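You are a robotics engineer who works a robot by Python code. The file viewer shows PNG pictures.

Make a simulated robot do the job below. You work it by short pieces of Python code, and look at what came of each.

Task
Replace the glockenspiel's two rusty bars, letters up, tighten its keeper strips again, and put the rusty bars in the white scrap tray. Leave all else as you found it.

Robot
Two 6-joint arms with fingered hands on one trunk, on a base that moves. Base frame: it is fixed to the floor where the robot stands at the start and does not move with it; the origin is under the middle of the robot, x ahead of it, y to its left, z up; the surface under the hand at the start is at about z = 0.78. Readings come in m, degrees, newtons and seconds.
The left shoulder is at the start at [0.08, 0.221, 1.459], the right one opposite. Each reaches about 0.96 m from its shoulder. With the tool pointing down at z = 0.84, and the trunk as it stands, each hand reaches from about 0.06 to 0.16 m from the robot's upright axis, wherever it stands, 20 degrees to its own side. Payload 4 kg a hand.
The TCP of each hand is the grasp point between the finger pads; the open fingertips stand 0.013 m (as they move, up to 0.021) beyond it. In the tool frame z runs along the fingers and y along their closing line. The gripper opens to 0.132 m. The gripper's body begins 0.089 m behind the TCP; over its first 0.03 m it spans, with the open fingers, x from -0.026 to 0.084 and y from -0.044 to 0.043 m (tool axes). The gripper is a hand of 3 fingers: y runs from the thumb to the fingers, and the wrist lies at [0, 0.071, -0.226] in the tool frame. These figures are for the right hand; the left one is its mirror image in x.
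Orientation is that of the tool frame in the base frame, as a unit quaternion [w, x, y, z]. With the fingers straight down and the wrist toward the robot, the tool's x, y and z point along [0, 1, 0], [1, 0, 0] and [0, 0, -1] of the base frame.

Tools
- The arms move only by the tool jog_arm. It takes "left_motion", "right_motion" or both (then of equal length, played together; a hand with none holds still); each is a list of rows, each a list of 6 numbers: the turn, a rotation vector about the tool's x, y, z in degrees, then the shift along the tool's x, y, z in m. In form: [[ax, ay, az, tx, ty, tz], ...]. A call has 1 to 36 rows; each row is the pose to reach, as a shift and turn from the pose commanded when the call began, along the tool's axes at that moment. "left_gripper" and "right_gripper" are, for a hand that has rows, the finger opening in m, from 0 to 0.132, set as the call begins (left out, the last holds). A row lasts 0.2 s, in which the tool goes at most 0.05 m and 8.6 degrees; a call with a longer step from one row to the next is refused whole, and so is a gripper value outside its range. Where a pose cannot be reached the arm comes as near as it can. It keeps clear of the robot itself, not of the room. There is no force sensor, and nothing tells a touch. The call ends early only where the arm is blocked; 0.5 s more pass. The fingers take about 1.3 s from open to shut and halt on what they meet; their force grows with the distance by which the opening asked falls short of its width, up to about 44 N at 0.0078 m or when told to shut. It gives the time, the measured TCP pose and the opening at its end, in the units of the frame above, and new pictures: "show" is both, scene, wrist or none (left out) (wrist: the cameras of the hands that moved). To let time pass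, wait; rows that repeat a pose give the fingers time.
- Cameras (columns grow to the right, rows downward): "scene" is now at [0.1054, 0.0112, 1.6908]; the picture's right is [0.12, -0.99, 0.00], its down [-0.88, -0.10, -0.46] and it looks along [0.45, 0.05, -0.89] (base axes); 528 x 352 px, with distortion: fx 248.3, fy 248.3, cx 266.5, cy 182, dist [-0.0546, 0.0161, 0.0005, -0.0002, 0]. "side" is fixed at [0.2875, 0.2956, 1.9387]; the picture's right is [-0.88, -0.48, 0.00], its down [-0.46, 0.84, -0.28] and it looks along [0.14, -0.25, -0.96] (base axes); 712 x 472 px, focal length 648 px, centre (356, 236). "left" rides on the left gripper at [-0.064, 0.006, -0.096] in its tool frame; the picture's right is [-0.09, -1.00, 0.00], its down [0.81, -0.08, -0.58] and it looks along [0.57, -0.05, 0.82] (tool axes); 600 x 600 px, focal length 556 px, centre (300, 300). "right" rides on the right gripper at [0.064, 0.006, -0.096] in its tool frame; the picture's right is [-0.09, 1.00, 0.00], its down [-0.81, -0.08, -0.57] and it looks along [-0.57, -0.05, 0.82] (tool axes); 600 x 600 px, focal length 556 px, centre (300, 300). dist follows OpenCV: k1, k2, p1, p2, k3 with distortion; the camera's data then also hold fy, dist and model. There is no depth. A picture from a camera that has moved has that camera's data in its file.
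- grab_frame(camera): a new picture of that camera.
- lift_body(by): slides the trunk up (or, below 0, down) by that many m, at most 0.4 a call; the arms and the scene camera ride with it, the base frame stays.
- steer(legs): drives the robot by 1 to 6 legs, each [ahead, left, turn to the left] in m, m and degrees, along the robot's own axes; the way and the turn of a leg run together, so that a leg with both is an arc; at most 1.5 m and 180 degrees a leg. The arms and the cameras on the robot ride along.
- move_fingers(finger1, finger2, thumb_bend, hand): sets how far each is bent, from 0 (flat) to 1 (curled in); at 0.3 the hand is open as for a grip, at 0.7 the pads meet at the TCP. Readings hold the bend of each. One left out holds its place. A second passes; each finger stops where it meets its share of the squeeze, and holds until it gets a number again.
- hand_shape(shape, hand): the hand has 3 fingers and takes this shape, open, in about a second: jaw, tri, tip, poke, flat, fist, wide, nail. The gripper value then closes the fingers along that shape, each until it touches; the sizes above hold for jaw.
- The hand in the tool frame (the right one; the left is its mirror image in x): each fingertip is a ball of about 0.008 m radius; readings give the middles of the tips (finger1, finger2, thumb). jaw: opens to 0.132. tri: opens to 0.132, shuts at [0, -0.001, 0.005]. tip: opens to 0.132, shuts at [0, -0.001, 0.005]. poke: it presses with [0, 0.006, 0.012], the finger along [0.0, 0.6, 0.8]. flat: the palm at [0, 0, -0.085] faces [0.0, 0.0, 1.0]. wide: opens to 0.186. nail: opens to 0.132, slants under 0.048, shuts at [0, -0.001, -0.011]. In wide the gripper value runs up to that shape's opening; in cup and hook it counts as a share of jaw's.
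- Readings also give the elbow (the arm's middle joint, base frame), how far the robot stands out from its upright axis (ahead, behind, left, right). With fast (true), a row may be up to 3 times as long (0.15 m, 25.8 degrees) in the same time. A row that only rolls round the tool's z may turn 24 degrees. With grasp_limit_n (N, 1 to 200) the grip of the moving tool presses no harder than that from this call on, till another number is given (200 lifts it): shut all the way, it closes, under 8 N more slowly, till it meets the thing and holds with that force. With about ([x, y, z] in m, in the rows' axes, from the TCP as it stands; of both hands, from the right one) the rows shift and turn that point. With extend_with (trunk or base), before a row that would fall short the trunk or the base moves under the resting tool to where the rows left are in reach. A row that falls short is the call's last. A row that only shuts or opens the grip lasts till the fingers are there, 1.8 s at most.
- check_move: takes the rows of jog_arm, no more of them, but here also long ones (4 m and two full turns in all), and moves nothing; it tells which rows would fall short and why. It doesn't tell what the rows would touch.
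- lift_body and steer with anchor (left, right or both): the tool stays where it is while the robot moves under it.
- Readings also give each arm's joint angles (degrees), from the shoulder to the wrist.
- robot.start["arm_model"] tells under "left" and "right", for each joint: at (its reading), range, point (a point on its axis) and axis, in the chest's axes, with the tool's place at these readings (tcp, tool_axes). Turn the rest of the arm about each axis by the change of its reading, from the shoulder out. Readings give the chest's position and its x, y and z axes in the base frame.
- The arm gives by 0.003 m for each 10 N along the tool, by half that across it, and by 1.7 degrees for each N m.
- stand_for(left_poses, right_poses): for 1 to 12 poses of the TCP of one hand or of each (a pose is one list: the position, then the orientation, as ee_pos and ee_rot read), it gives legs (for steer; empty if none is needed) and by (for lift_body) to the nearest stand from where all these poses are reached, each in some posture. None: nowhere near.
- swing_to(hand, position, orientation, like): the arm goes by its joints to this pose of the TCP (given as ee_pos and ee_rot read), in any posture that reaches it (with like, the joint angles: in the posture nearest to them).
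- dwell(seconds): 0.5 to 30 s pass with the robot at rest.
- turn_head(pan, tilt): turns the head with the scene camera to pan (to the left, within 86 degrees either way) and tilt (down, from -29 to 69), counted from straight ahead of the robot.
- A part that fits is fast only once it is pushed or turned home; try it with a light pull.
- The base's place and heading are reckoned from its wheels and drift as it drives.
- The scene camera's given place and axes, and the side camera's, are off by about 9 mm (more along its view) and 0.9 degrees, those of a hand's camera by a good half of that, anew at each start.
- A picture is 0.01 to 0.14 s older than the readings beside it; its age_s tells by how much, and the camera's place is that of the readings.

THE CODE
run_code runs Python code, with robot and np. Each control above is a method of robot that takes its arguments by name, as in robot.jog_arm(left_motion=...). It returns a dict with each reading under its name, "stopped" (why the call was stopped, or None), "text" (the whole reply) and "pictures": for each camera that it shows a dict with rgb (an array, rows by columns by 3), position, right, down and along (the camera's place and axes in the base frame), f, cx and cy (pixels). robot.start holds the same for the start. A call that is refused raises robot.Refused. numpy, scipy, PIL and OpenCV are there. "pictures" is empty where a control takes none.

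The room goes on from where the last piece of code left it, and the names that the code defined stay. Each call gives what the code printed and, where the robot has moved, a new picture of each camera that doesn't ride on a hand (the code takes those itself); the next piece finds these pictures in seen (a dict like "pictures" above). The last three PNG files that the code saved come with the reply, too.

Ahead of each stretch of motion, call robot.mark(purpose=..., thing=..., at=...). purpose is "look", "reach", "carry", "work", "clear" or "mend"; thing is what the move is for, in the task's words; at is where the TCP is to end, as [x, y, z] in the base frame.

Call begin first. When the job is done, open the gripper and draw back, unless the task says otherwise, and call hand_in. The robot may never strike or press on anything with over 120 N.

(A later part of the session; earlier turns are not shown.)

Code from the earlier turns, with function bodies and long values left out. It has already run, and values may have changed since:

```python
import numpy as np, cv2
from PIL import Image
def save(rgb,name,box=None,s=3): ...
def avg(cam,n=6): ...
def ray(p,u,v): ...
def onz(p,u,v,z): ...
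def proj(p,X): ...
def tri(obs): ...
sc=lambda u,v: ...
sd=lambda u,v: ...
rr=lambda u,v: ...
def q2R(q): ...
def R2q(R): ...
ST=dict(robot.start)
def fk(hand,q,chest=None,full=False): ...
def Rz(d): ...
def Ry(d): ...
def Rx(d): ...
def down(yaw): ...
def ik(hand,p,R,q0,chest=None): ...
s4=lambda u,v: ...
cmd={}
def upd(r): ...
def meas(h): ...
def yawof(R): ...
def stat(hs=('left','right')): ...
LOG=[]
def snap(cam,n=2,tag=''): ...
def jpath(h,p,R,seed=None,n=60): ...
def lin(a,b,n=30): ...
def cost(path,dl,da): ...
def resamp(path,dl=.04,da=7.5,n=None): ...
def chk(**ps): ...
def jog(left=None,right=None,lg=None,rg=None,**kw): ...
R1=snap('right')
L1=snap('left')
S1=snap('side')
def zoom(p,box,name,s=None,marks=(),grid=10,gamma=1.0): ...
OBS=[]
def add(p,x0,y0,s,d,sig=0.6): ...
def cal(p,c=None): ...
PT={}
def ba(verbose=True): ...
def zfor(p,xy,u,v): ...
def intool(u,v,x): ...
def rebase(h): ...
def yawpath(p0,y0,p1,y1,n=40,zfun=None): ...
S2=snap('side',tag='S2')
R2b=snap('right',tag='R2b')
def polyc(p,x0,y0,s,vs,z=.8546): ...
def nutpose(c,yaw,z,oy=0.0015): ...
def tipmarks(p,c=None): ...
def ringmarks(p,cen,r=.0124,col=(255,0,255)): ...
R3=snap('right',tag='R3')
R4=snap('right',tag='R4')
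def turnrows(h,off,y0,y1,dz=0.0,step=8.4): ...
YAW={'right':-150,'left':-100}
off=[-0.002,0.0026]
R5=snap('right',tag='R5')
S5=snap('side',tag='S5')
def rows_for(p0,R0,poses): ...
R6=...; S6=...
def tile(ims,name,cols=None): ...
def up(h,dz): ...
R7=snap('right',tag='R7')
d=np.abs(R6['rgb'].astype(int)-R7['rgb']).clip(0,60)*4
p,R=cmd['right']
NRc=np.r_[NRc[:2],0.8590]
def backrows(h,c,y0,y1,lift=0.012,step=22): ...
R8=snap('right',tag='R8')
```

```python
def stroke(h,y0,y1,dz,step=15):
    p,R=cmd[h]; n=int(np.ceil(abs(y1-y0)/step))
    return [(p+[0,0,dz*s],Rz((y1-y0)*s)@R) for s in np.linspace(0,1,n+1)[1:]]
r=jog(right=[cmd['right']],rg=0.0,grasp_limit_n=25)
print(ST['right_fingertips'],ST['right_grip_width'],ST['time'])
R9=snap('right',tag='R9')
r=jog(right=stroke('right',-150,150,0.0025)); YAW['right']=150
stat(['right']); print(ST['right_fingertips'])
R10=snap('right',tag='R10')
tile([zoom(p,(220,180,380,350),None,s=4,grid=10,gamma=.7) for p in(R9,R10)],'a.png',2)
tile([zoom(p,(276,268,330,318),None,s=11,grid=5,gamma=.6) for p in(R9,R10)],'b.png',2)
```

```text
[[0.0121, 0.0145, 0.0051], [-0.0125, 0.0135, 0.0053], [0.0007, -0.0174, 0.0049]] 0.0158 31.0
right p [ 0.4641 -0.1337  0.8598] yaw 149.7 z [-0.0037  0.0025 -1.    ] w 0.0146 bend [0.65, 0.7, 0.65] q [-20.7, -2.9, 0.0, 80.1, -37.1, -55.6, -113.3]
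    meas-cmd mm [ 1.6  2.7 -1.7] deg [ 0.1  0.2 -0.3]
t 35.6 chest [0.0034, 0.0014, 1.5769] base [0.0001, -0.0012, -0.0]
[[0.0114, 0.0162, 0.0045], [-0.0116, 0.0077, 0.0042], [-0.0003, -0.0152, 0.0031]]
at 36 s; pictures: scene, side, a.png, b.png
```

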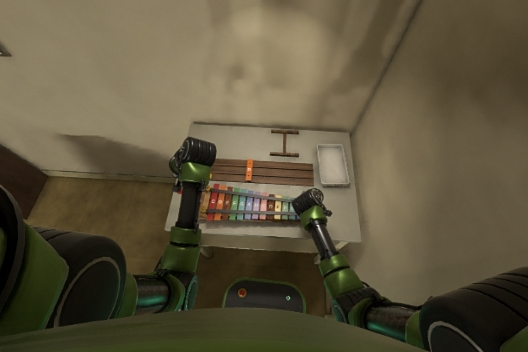

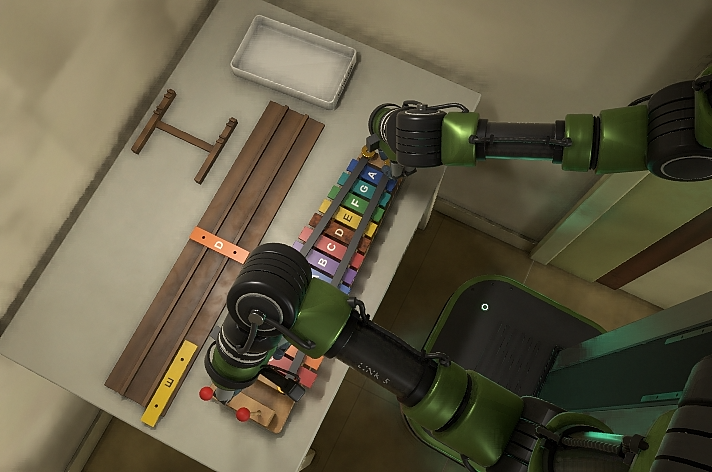

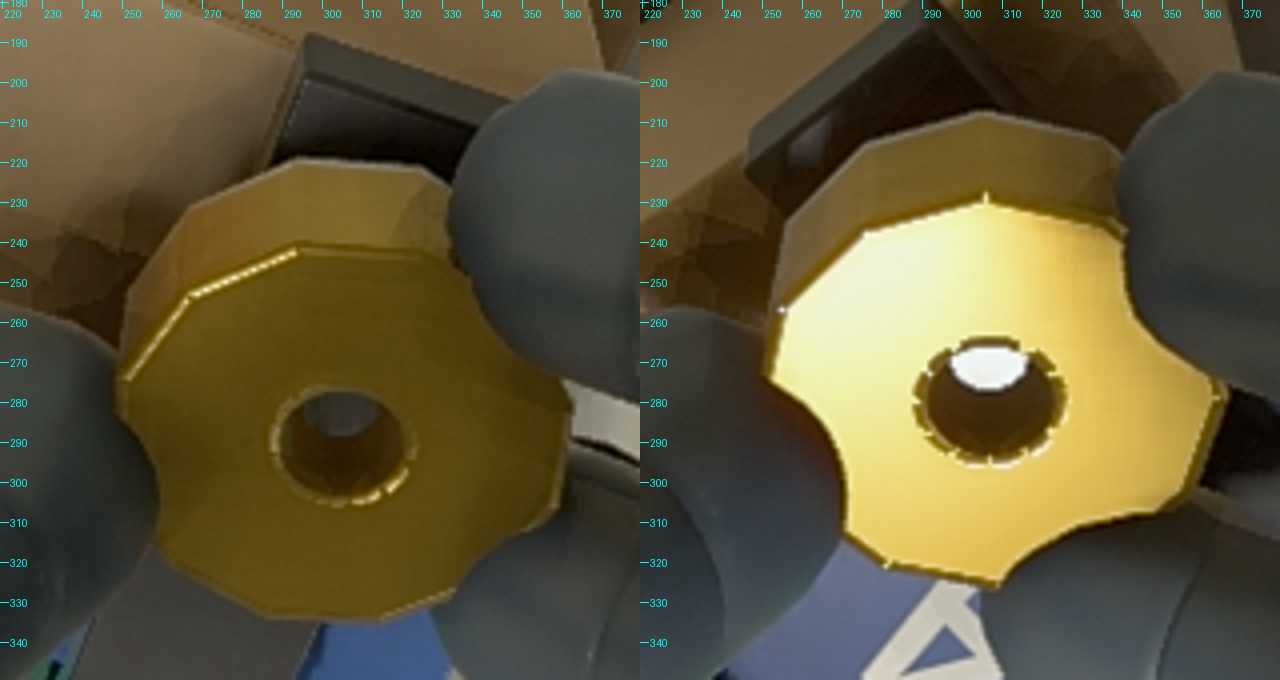

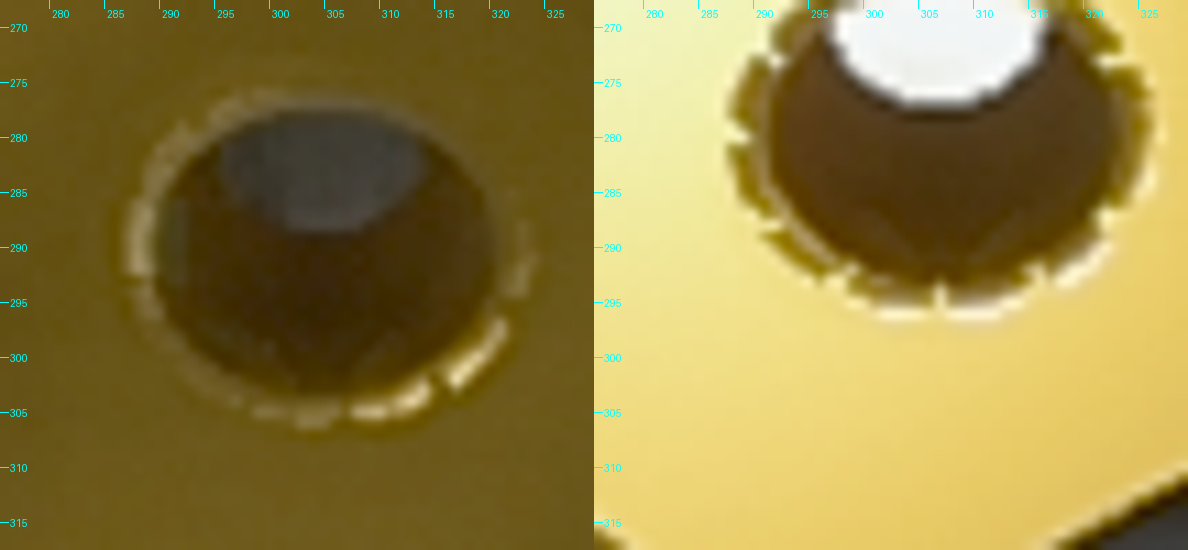

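```python
S10=snap('side',n=4,tag='S10')
def shift(a,b,box):
    x0,y0,x1,y1=box
    A=cv2.cvtColor(a['rgb'],cv2.COLOR_RGB2GRAY).astype(np.float32);B=cv2.cvtColor(b['rgb'],cv2.COLOR_RGB2GRAY).astype(np.float32)
    W=np.array([[1,0,x0],[0,1,y0]],np.float32)
    try:
        cc,W=cv2.findTransformECC(A[y0:y1,x0:x1],B,W,cv2.MOTION_TRANSLATION,(3,100,1e-5),None,3)
    except cv2.error: return None
    return np.round(W[:,2]-[x0,y0],2),round(cc,3)
for n,box in dict(rightend=(312,195,380,240),balls=(195,400,285,436),Dbar=(190,225,225,255),Ebar=(140,340,195,425),base=(420,380,460,420),led=(470,292,500,320),tray=(230,20,330,110)).items():
    print(n,[shift(S1,s,box) for s in(S2,S5,S6,S10)])
zoom(R10,(0,0,600,600),'a.png',s=2,grid=50,gamma=.7)
```

```text
rightend [(array([0.01, 0.01]), 0.999), (array([-0.02,  0.01]), 0.998), (array([-0.02,  0.01]), 0.998), (array([0.53, 0.43]), 0.99)]
balls [(array([-0.03,  0.02]), 0.999), (array([0.07, 0.09]), 0.998), (array([0.07, 0.13]), 0.998), (array([-0.08,  0.42]), 0.994)]
Dbar [(array([ 0.01, -0.  ]), 0.999), (array([ 0.  , -0.03]), 0.999), (array([ 0.01, -0.02]), 0.999), (array([ 0.03, -0.  ]), 0.999)]
Ebar [(array([-0.01,  0.01]), 0.999), (array([-0.01,  0.01]), 0.999), (array([-0.01,  0.01]), 0.999), (array([-0.01,  0.01]), 0.999)]
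base [(array([0.27, 0.21]), 0.997), (array([ 0.58, -0.17]), 0.996), (array([0.53, 0.49]), 0.995), (array([-0.49,  1.03]), 0.996)]
led [(array([ 0.05, -0.02]), 0.997), (array([ 0.07, -0.03]), 0.997), (array([ 0.04, -0.04]), 0.997), (array([-0.1 ,  0.03]), 0.996)]
tray [(array([-0.  ,  0.01]), 0.999), (array([-0.02, -0.  ]), 0.999), (array([0.01, 0.02]), 0.999), (array([0.01, 0.02]), 0.999)]
at 36 s; pictures: a.png
```

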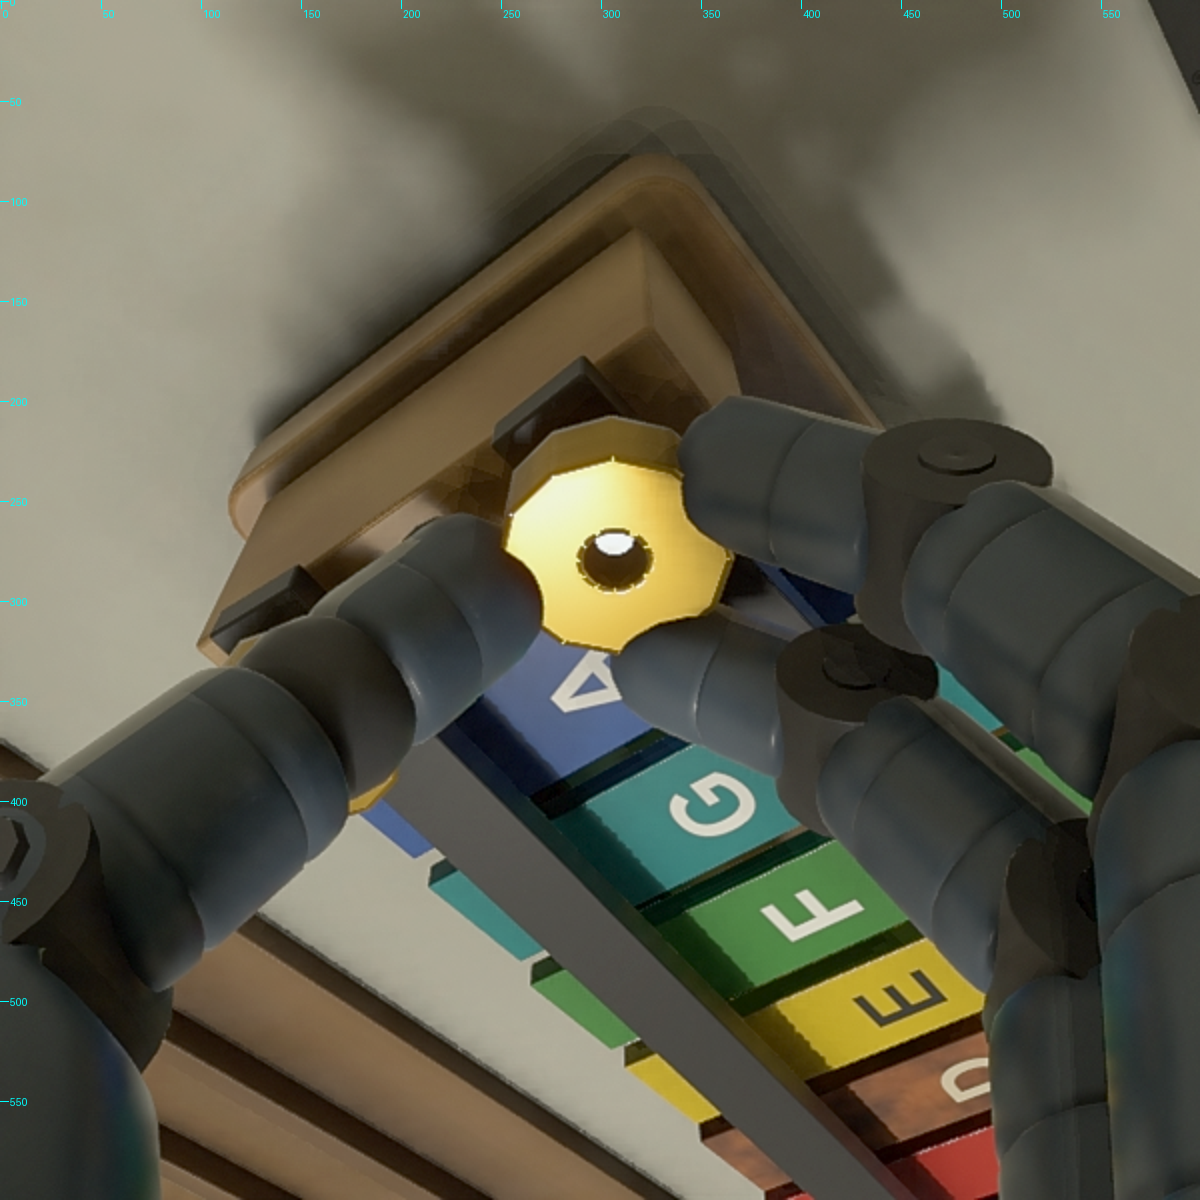

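```python
from scipy.ndimage import map_coordinates, gaussian_filter
from scipy.optimize import minimize
NOM={'right':dict(position=np.array([0.064,0.006,-0.096]),along=np.array([-0.5721,-0.0527,0.8185])),'left':dict(position=np.array([-0.064,0.006,-0.096]),along=np.array([0.5721,-0.0527,0.8185]))}
def projN(p,X):
    X=np.asarray(X,float)-p['position']; z=X@p['along']
    return np.stack([p['cx']+p['f']*(X@p['right'])/z,p['cy']+p['f']*(X@p['down'])/z],-1)
def findnut(p,guess,z,rad=0.006,show=None):
    """hole centre (pixel) near world point guess; circles lie level"""
    c=cal(p); L=np.log(gaussian_filter(p['rgb'][...,:2].astype(float).mean(2),.6)+8)
    k=np.linspace(0,2*np.pi,48,endpoint=False); U=np.c_[np.cos(k),np.sin(k),0*k]
    tc=np.array(c['position'])-np.r_[guess[:2],z]; tc[2]=0; tc/=np.linalg.norm(tc); U=U[U@tc<0.55]
    def sc_(xy):
        X=np.r_[xy,z]; a=projN(c,X+U*.0029); b=projN(c,X+U*.0046)
        A=map_coordinates(L,a.T[::-1],order=1,mode='nearest');B=map_coordinates(L,b.T[::-1],order=1,mode='nearest')
        a2=projN(c,X+U*.0031); b2=projN(c,X+U*.0037)
        A2=map_coordinates(L,a2.T[::-1],order=1,mode='nearest');B2=map_coordinates(L,b2.T[::-1],order=1,mode='nearest')
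        return -(np.clip(B-A,-1,.5).mean()+np.clip(B2-A2,-1,.5).mean()-.5*B.std())
    g=np.arange(-rad,rad+1e-9,.0004); best=min(((sc_(guess[:2]+np.array([a,b])),a,b) for a in g for b in g))
    s=minimize(lambda d:sc_(guess[:2]+d*1e-3),np.array(best[1:])*1e3,method='Nelder-Mead',options=dict(xatol=.01,fatol=1e-5,initial_simplex=np.array(best[1:])*1e3+np.array([[0,0],[.3,0],[0,.3]])))
    X=np.r_[guess[:2]+s.x*1e-3,z]
    return projN(c,X),-s.fun
for n,p in dict(R2b=R2b,R3=R3,R4=R4,R5=R5,R6=R6,R7=R7,R8=R8,R9=R9,R10=R10).items():
    print(n,findnut(p,PT['nutNR'],.8603))
print(findnut(R2b,PT['nutFR'],.8603),findnut(R5,PT['nutFR'],.8603),findnut(R1,PT['nutFR'],.8603),findnut(R1,PT['nutNR'],.8603),[(o[0],o[1].get('tag'),round(o[2],1),round(o[3],1)) for o in OBS if o[0] in('nutFR','nutNR')])
```

```text
R2b (array([295.0157, 241.6662]), np.float64(0.9617057936783172))
R3 (array([313.7891, 297.9502]), np.float64(0.9744365146451089))
R4 (array([314.1123, 299.0096]), np.float64(0.9391220302206884))
R5 (array([315.275 , 299.0999]), np.float64(0.6673011693727426))
R6 (array([311.6668, 298.9983]), np.float64(0.9813560415010488))
R7 (array([311.6448, 298.0694]), np.float64(0.9784977647434081))
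R8 (array([304.8023, 292.131 ]), np.float64(0.9571272507096631))
R9 (array([305.0314, 290.5541]), np.float64(0.9276263536845123))
R10 (array([308.399 , 280.1037]), np.float64(0.9775127736484698))
(array([107.5316, 169.8926]), np.float64(0.9799730659019756)) (array([335.4444,  69.4498]), np.float64(0.9184664849749973)) (array([281.5684, 139.4508]), np.float64(0.9715847884748948)) (array([317.511 , 252.9694]), np.float64(0.6659971873905177)) [('nutNR', '', 317.9, 252.9), ('nutFR', None, 20.4, 281.4), ('nutFR', None, 366.8, 149.8), ('nutNR', None, 390.4, 161.2), ('nutFR', None, 311.9, 189.5), ('nutNR', None, 311.9, 201.3), ('nutFR', 'R2b', np.float64(106.4), np.float64(168.6)), ('nutNR', 'R2b', np.float64(295.0), np.float64(241.6)), ('nutFR', '', np.float64(281.8), np.float64(139.0))]
at 36 s; pictures: none, as the robot has not moved
```

```python
def ease(total,step,ramp=2):
    """fractions of the way per row, with soft start and end"""
    n=max(1,int(np.ceil(abs(total)/step)))
    while True:
        w=np.array([min(1,(i+1)/(ramp+1),(n-i)/(ramp+1)) for i in range(n)])
        if abs(total)*w.max()/w.sum()<=step: return np.cumsum(w)/w.sum()
        n+=1
def stroke(h,y0,y1,dz,step=10):
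    p,R=cmd[h]
    return [(p+[0,0,dz*s],Rz((y1-y0)*s)@R) for s in ease(y1-y0,step,1)]
def backrows(h,c,y0,y1,lift=0.012,step=22,shift=(0,0)):
    p,R=cmd[h]; top=np.r_[np.array(c[:2])+shift,c[2]+lift]
    out=[(np.r_[p[:2],min(p[2],c[2]+.001)],R),(np.r_[p[:2],c[2]+.003],R)]
    e=ease(y1-y0,step,2)
    for i,s in enumerate(e):
        f=min(1,(i+1)/2,(len(e)-i)/3+.2); out.append((np.array(c)+(top-c)*f,down(y0+(y1-y0)*s)))
    out+=[(np.array(c,float),down(y1))]
    return out
def studview(ps,name):
    ims=[]
    for p in ps: ims.append(zoom(p,(220,190,390,360),None,s=4,grid=10,gamma=.7))
    tile(ims,name,min(len(ims),2))
NRc=np.array([0.4626,-0.1371,0.8585])
r=jog(right=backrows('right',NRc,150,-150),rg=0.035)
Ra=snap('right',tag='s3a'); print(findnut(Ra,PT['nutNR'],.8603))
r=jog(right=[cmd['right']],rg=0.0,grasp_limit_n=25)
print(ST['right_fingertips'],ST['right_grip_width'],ST['time'])
Rb=snap('right',tag='s3b'); print(findnut(Rb,PT['nutNR'],.8603))
r=jog(right=stroke('right',-150,150,0.0018)); YAW['right']=150
stat(['right']); print(ST['right_fingertips'])
Rc=snap('right',tag='s3c'); print(findnut(Rc,PT['nutNR'],.8603))
studview([Ra,Rb,Rc],'a.png')
```

```text
Traceback (most recent call last):
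  File "code28", line 25, in <module>
    r=jog(right=backrows('right',NRc,150,-150),rg=0.035)
  File "code8", line 40, in jog
    r=upd(robot.jog_arm(**a,**kw))
          ~~~~~~~~~~~~~^^^^^^^^^^
Refused: row 4 steps farther than a row can; nothing moved
at 36 s; pictures: scene, side
```

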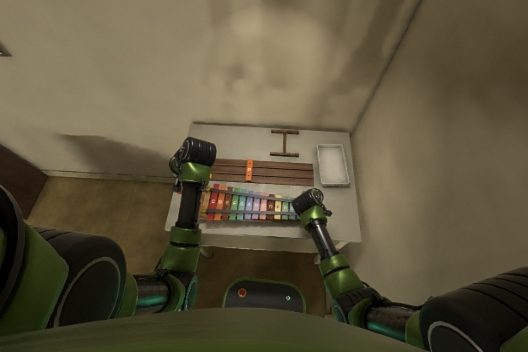

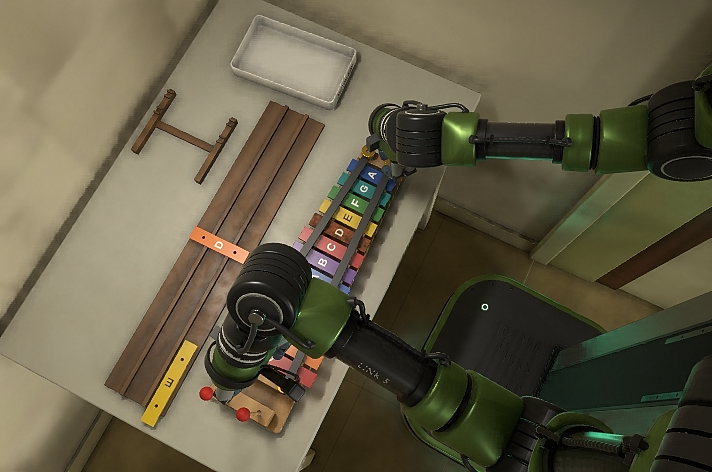

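```python
def backrows(h,c,y0,y1,lift=0.012,step=22,shift=(0,0)):
    p,R=cmd[h]; c=np.array(c,float); top=np.r_[c[:2]+shift,c[2]+lift]
    out=[(np.r_[p[:2],min(p[2],c[2]+.001)],R),(np.r_[p[:2],c[2]+.005],R)]
    e=ease(y1-y0,step,2)
    for i,s in enumerate(e):
        out.append((top if i<len(e)-1 else c+[0,0,.005],down(y0+(y1-y0)*s)))
    out+=[(c,down(y1))]
    return out
r=jog(right=backrows('right',NRc,150,-150),rg=0.035)
Ra=snap('right',tag='s3a'); print(findnut(Ra,PT['nutNR'],.8603))
r=jog(right=[cmd['right']],rg=0.0,grasp_limit_n=25)
print(ST['right_fingertips'],ST['right_grip_width'],ST['time'])
Rb=snap('right',tag='s3b'); print(findnut(Rb,PT['nutNR'],.8603))
r=jog(right=stroke('right',-150,150,0.0018)); YAW['right']=150
stat(['right']); print(ST['right_fingertips'])
Rc=snap('right',tag='s3c'); print(findnut(Rc,PT['nutNR'],.8603))
studview([Ra,Rb,Rc],'a.png')
```

```text
(array([313.5007, 303.4499]), np.float64(0.9530657969910498))
[[0.012, 0.0151, 0.0053], [-0.0123, 0.016, 0.0052], [0.0001, -0.0138, 0.0045]] 0.014 41.4
(array([316.1171, 305.5847]), np.float64(0.9733863062580178))
right p [ 0.4624 -0.141   0.8591] yaw 149.9 z [-0.0077 -0.0067 -0.9999] w 0.0107 bend [0.77, 0.65, 0.67] q [-20.1, -3.1, 0.0, 80.2, -37.2, -55.5, -114.4]
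    meas-cmd mm [-0.2 -3.9 -1.2] deg [-0.4  0.4 -0.1]
t 48.2 chest [0.0035, -0.0037, 1.5765] base [0.0002, -0.0014, -0.0]
[[0.0117, -0.0044, -0.0032], [-0.0128, 0.0165, 0.006], [-0.0002, -0.0105, 0.0025]]
(array([317.8402, 323.0098]), np.float64(0.813422027543113))
at 48 s; pictures: scene, side, a.png
```

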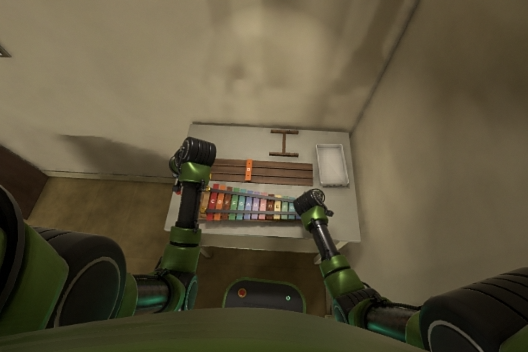

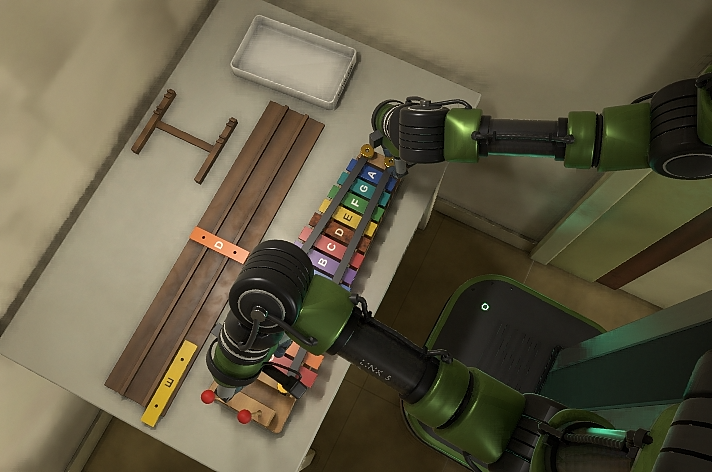

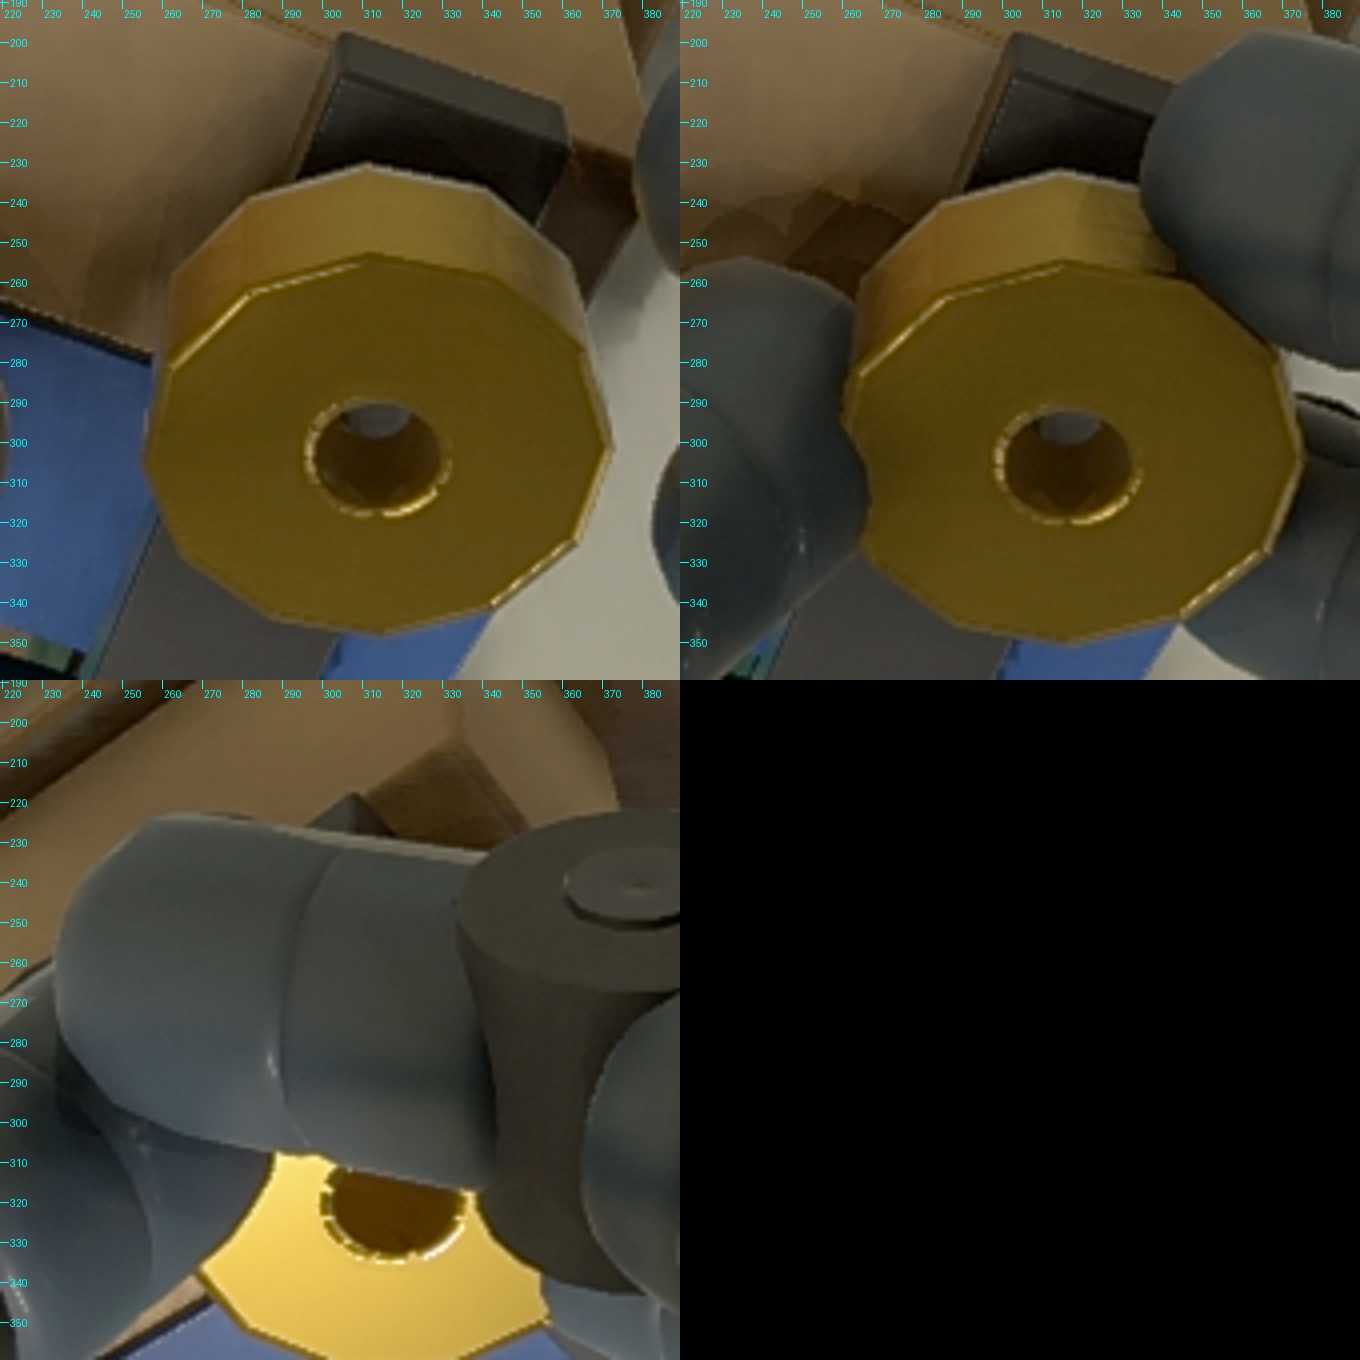

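```python
S11=snap('side',n=4,tag='S11')
for n,box in dict(rightend=(312,195,380,240),leftend=(225,395,290,436),Dbar=(190,225,225,255),led=(470,292,500,320)).items():
    print(n,[shift(S1,s,box) for s in(S10,S11)])
Rd=snap('right',tag='s3d');Ld=snap('left',tag='Ld')
zoom(Rd,(0,0,600,600),'a.png',s=2,grid=50,gamma=.7)
tile([zoom(s,(185,340,325,450),None,s=5,grid=20) for s in(S1,S11)],'b.png')
tile([zoom(s,(0,0,600,600),None,s=1,grid=50) for s in(L1,Ld)],'c.png')
```

```text
rightend [(array([0.53, 0.43]), 0.99), (array([0.35, 0.13]), 0.993)]
leftend [(array([-0.07,  0.38]), 0.992), (array([0.15, 0.42]), 0.948)]
Dbar [(array([ 0.03, -0.  ]), 0.999), (array([ 0.  , -0.03]), 0.999)]
led [(array([-0.1 ,  0.03]), 0.996), (array([ 0.1 , -0.22]), 0.99)]
at 48 s; pictures: a.png, b.png, c.png
```

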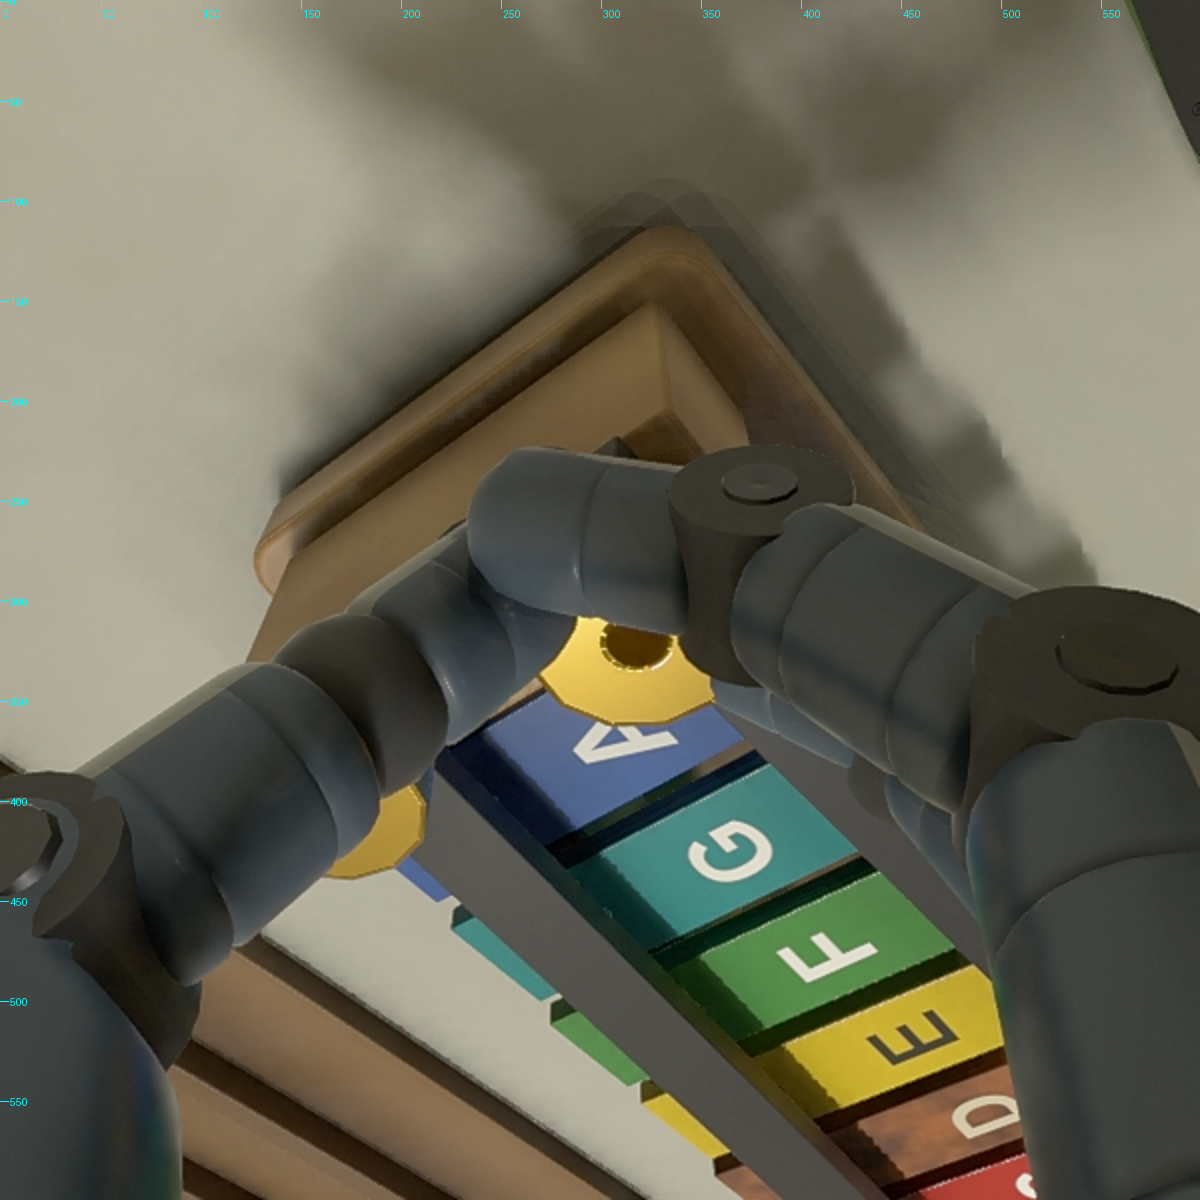

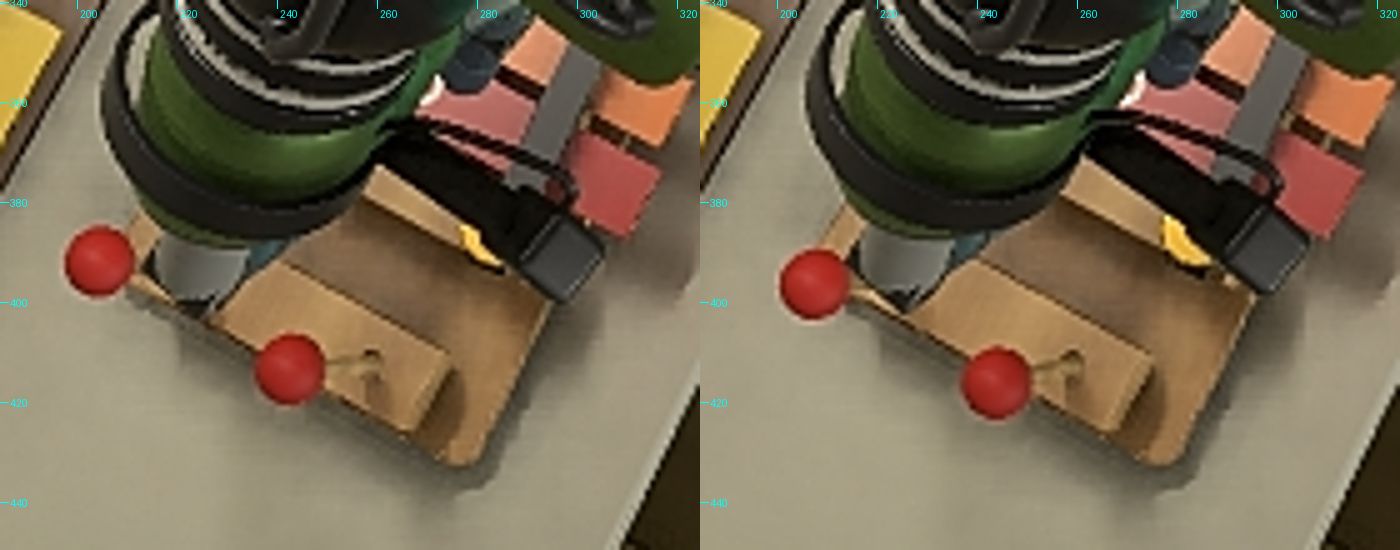

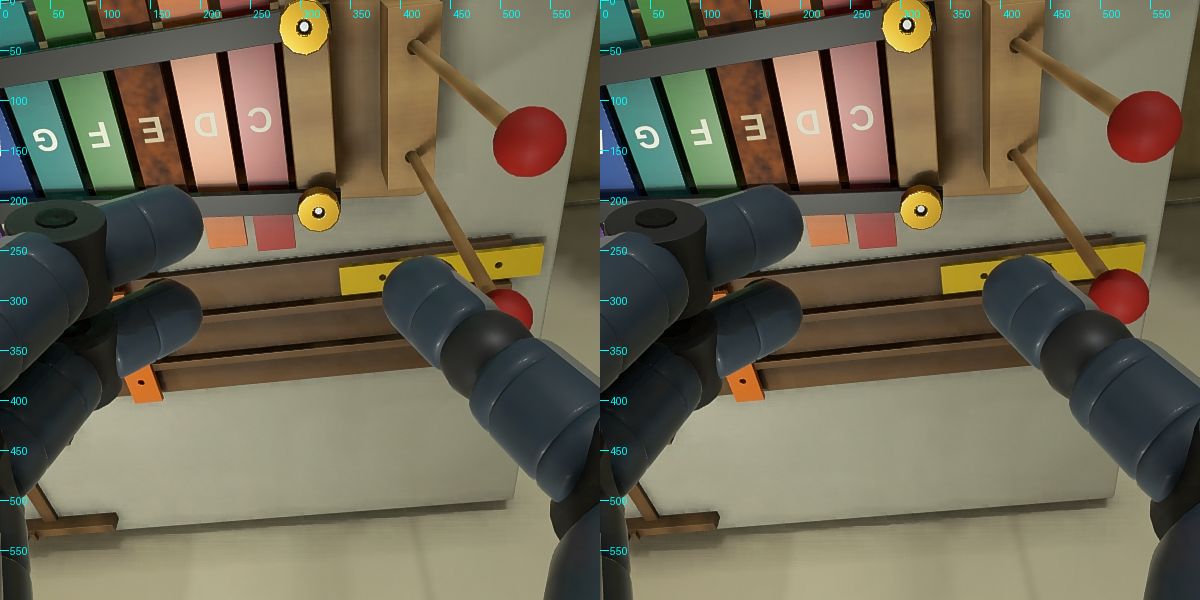

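```python
def toolcam(h):
    ps=[p for p in LOG if p['cam']==h]; A=[]
    for p in ps:
        c=cal(p);p0,R=p['tcp']; A.append(np.r_[R.T@(c['position']-p0),R.T@c['right'],R.T@c['down'],R.T@c['along']])
    A=np.array(A); m=A.mean(0); M=m[3:].reshape(3,3).T; U,_,Vt=np.linalg.svd(M); M=U@Vt
    return dict(position=m[:3],right=M[:,0],down=M[:,1],along=M[:,2],f=555.7,cx=300.,cy=300.),A.std(0)[:3]
TC={}; TC['right'],sd_=toolcam('right'); print(TC['right'],sd_)
for n,uv,z in[('R4',(314.1,299),.0035),('R9',(305,290.5),.0018),('Ra',(313.5,303.4),.0005),('Rb',(316.1,305.6),.0005),('R8',(304.8,292.1),.0018)]:
    print(n,onz(TC['right'],*uv,z)*1000,onz(TC['right'],*uv,z+.002)*1000)
robot.mark(purpose='work',thing='near right thumb nut',at=[float(x) for x in NRc])
NRc=np.array([0.4626,-0.1368,0.8597])
g=nutpose(NRc,-150,NRc[2],.002)
rows=backrows('right',g[0],150,-150); rows=[rows[0]]+rows+[rows[-1]]
r=jog(right=rows,rg=0.035)
stat(['right'])
Ra=snap('right',tag='s4a'); uv=findnut(Ra,PT['nutNR'],.8603)[0]; print(uv,onz(TC['right'],*uv,.001)*1000)
studview([Ra],'a.png')
```

```text
{'position': array([ 0.0697,  0.0065, -0.098 ]), 'right': array([-0.085 ,  0.9964,  0.0074]), 'down': array([-0.8106, -0.0648, -0.582 ]), 'along': array([-0.5794, -0.0555,  0.8132]), 'f': 555.7, 'cx': 300.0, 'cy': 300.0} [0.0007 0.0011 0.001 ]
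R4 [-2.6235  2.7453  3.5   ] [-4.0481  2.6713  5.5   ]
R9 [1.019  0.9887 1.8   ] [-0.3569  0.8783  3.8   ]
Ra [-1.6567  2.642   0.5   ] [-3.105   2.5637  2.5   ]
Rb [-2.2974  3.1688  0.5   ] [-3.7588  3.1012  2.5   ]
R8 [0.5987 0.9111 1.8   ] [-0.7856  0.7992  3.8   ]
right p [ 0.4649 -0.1316  0.861 ] yaw -150.0 z [-0.001  -0.0017 -1.    ] w 0.0351 bend [0.59, 0.59, 0.59] q [-9.3, -5.4, 0.0, 82.7, 20.2, -41.0, 148.2]
    meas-cmd mm [0.6 4.2 1.3] deg [-0.1  0.1 -0. ]
t 53.5 chest [0.003, -0.0001, 1.5762] base [0.0001, -0.0014, -0.0]
[316.5954 290.0943] [1.4752 3.5422 1.    ]
at 54 s; pictures: scene, side, a.png
```

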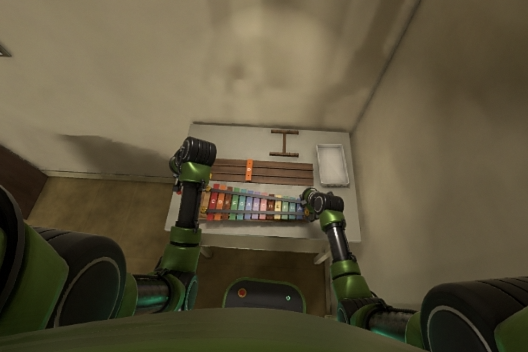

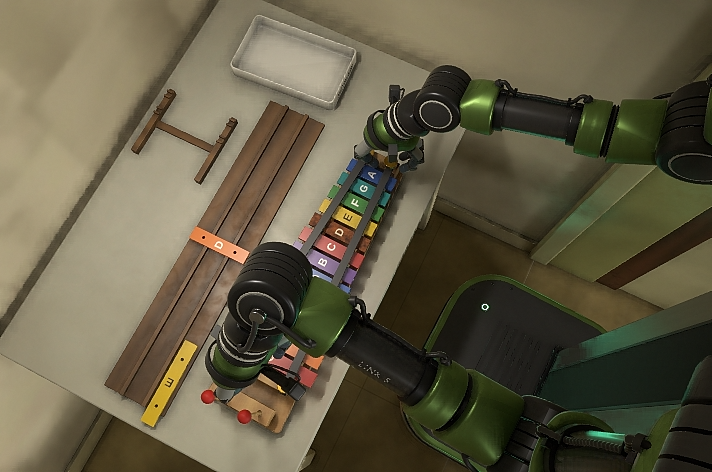

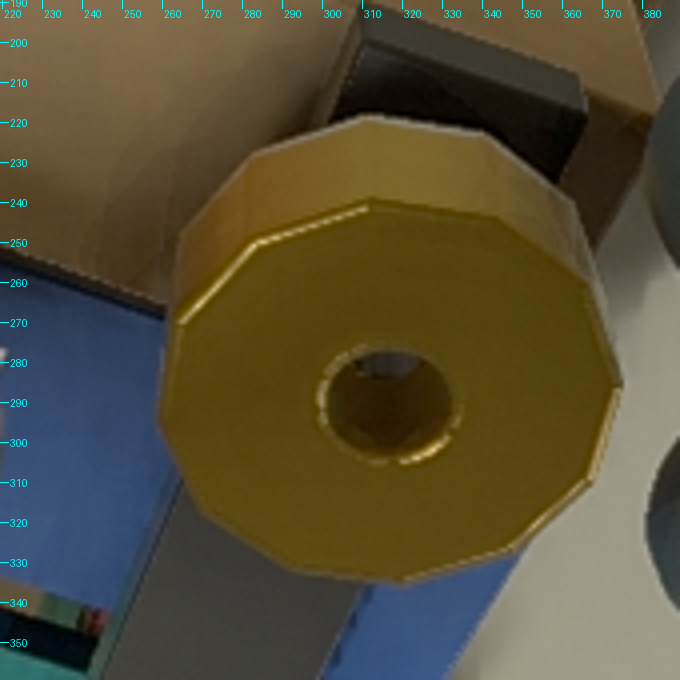

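```python
Ra2=snap('right',tag='s4a2'); uv=findnut(Ra2,PT['nutNR'],.8603)[0]; print(uv,onz(TC['right'],*uv,.001)*1000, Ra['position'],Ra2['position'])
import time
for i in range(3):
    time.sleep(.4); p=avg('right',1); p['cam']='right'; print(findnut(p,PT['nutNR'],.8603)[0],p['position'],p['age_s'])
studview([Ra,Ra2],'a.png')
```

```text
[316.6056 290.0782] [1.4792 3.5447 1.    ] [ 0.4925 -0.1913  0.9541] [ 0.4925 -0.1913  0.9541]
[316.6047 290.1532] [ 0.4925 -0.1913  0.9541] 0.049
[316.5948 290.1426] [ 0.4925 -0.1913  0.9541] 0.049
[316.6111 290.1154] [ 0.4925 -0.1913  0.9541] 0.049
at 54 s; pictures: a.png
```

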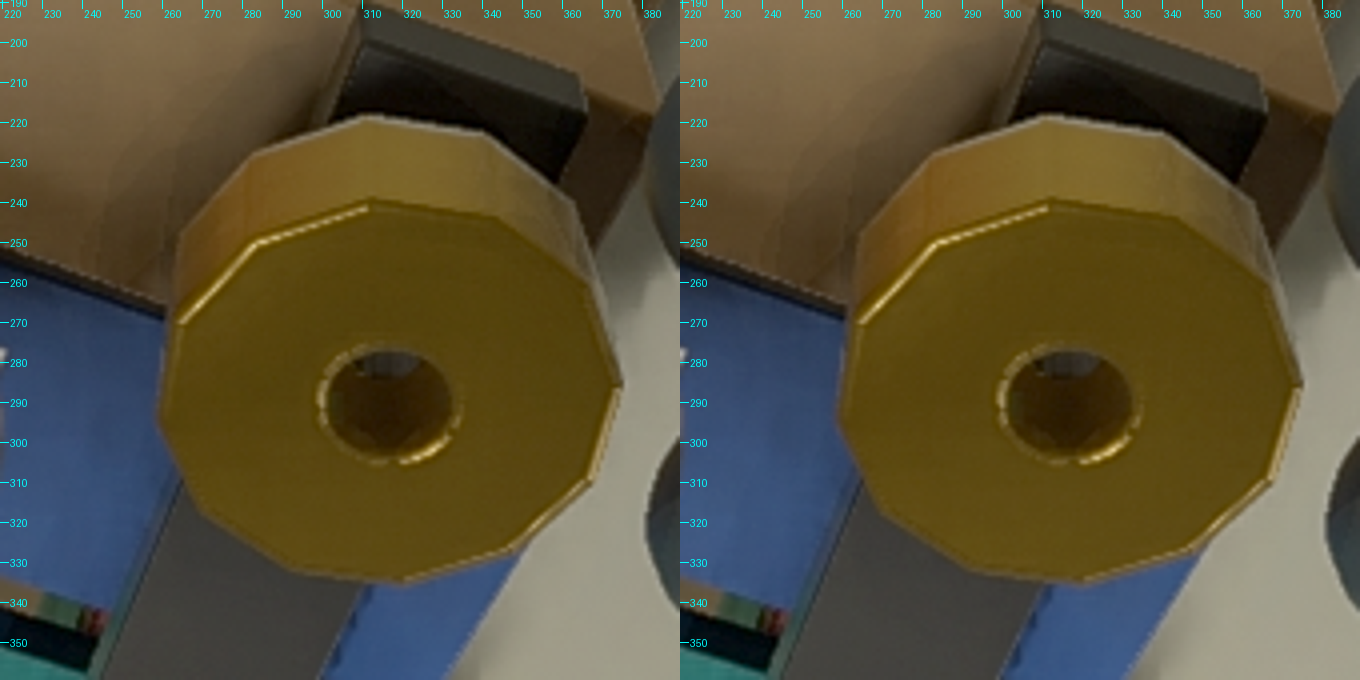

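```python
OFF=np.array([0,.002])
def nuttool(h,p,zt,guess=None):
    pp,R=cmd[h]; c=cal(p)
    X0=p['tcp'][0]+p['tcp'][1]@np.r_[OFF if guess is None else guess,zt]
    uv,s=findnut(p,X0,X0[2]); return onz(TC[h],*uv,zt),uv,s
def grip_centered(h,t,w=0.0155,dz=0.):
    p,R=cmd[h]; g=(p+R@np.r_[t[:2]-OFF,0]+[0,0,dz],R)
    return jog(**{h:[g,g],h[0]+'g':w})
t,uv,s=nuttool('right',Ra2,.001)
grip_centered('right',t)
print(ST['right_fingertips'],ST['right_grip_width'],ST['time'])
Rb=snap('right',tag='s4b'); print(nuttool('right',Rb,.001))
r=jog(right=turnrows('right',OFF,-150,150,0.0018,8.4))
stat(['right']); print(ST['right_fingertips'])
Rc=snap('right',tag='s4c'); print(nuttool('right',Rc,.001))
studview([Rb,Rc],'a.png')
```

```text
[[0.012, 0.0158, 0.0039], [-0.0118, 0.0157, 0.005], [-0.0003, -0.0177, 0.0029]] 0.0195 54.5
(array([-0.0014,  0.0017,  0.001 ]), array([308.9373, 301.3326]), np.float64(0.9771553798165189))
right p [ 0.4653 -0.1373  0.8617] yaw 150.4 z [ 0.003  -0.0052 -1.    ] w 0.0154 bend [0.66, 0.66, 0.65] q [-20.3, -3.2, 0.0, 80.4, -37.3, -54.9, -114.2]
    meas-cmd mm [1.6 2.5 0.2] deg [-0.3 -0.2  0.4]
t 62.4 chest [0.0025, 0.001, 1.576] base [0.0001, -0.0014, -0.0]
[[0.0121, 0.015, 0.0054], [-0.0124, 0.0149, 0.0054], [0.0002, -0.0167, 0.0037]]
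(array([-0.0004,  0.0025,  0.001 ]), array([312.4005, 297.3321]), np.float64(0.9864772687690149))
at 62 s; pictures: scene, side, a.png
```

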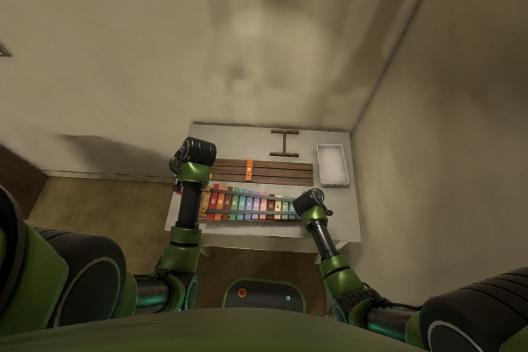

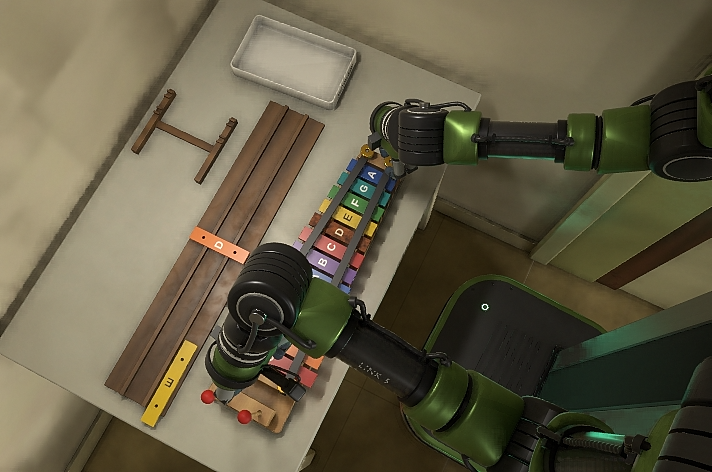

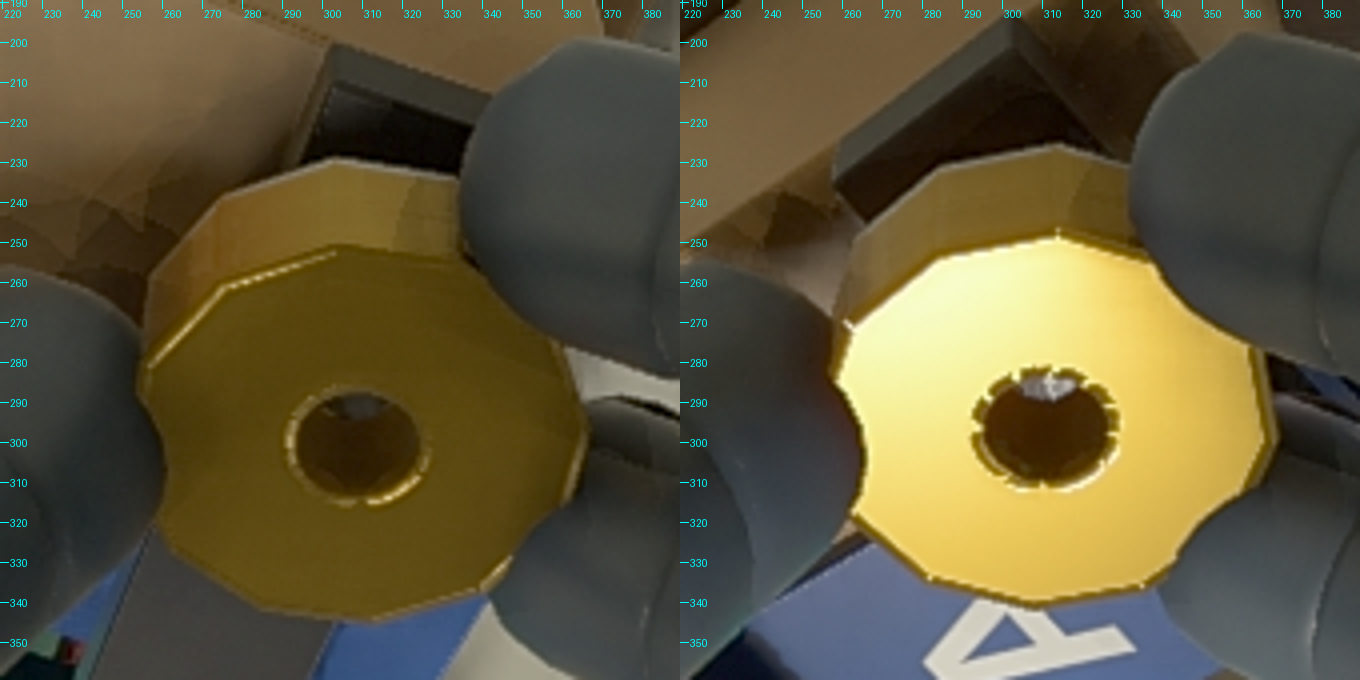

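```python
r=jog(right=[up('right',.0025)]*2)
stat(['right']); print(ST['right_fingertips'])
Rd=snap('right',tag='s4d'); print(nuttool('right',Rd,.001))
studview([Rc,Rd],'a.png')
```

```text
right p [ 0.465  -0.1375  0.863 ] yaw 150.5 z [ 0.0037 -0.0024 -1.    ] w 0.0167 bend [0.66, 0.66, 0.65] q [-20.4, -3.5, 0.0, 80.9, -37.2, -55.1, -114.4]
    meas-cmd mm [ 1.3  2.3 -1. ] deg [-0.1 -0.2  0.5]
t 63.2 chest [0.0037, 0.0001, 1.5761] base [0.0001, -0.0014, -0.0]
[[0.0121, 0.0151, 0.0041], [-0.0124, 0.0149, 0.0054], [-0.0003, -0.0173, 0.0043]]
(array([-0.    ,  0.0022,  0.001 ]), array([310.7611, 296.2008]), np.float64(0.983098777396857))
at 63 s; pictures: scene, side, a.png
```

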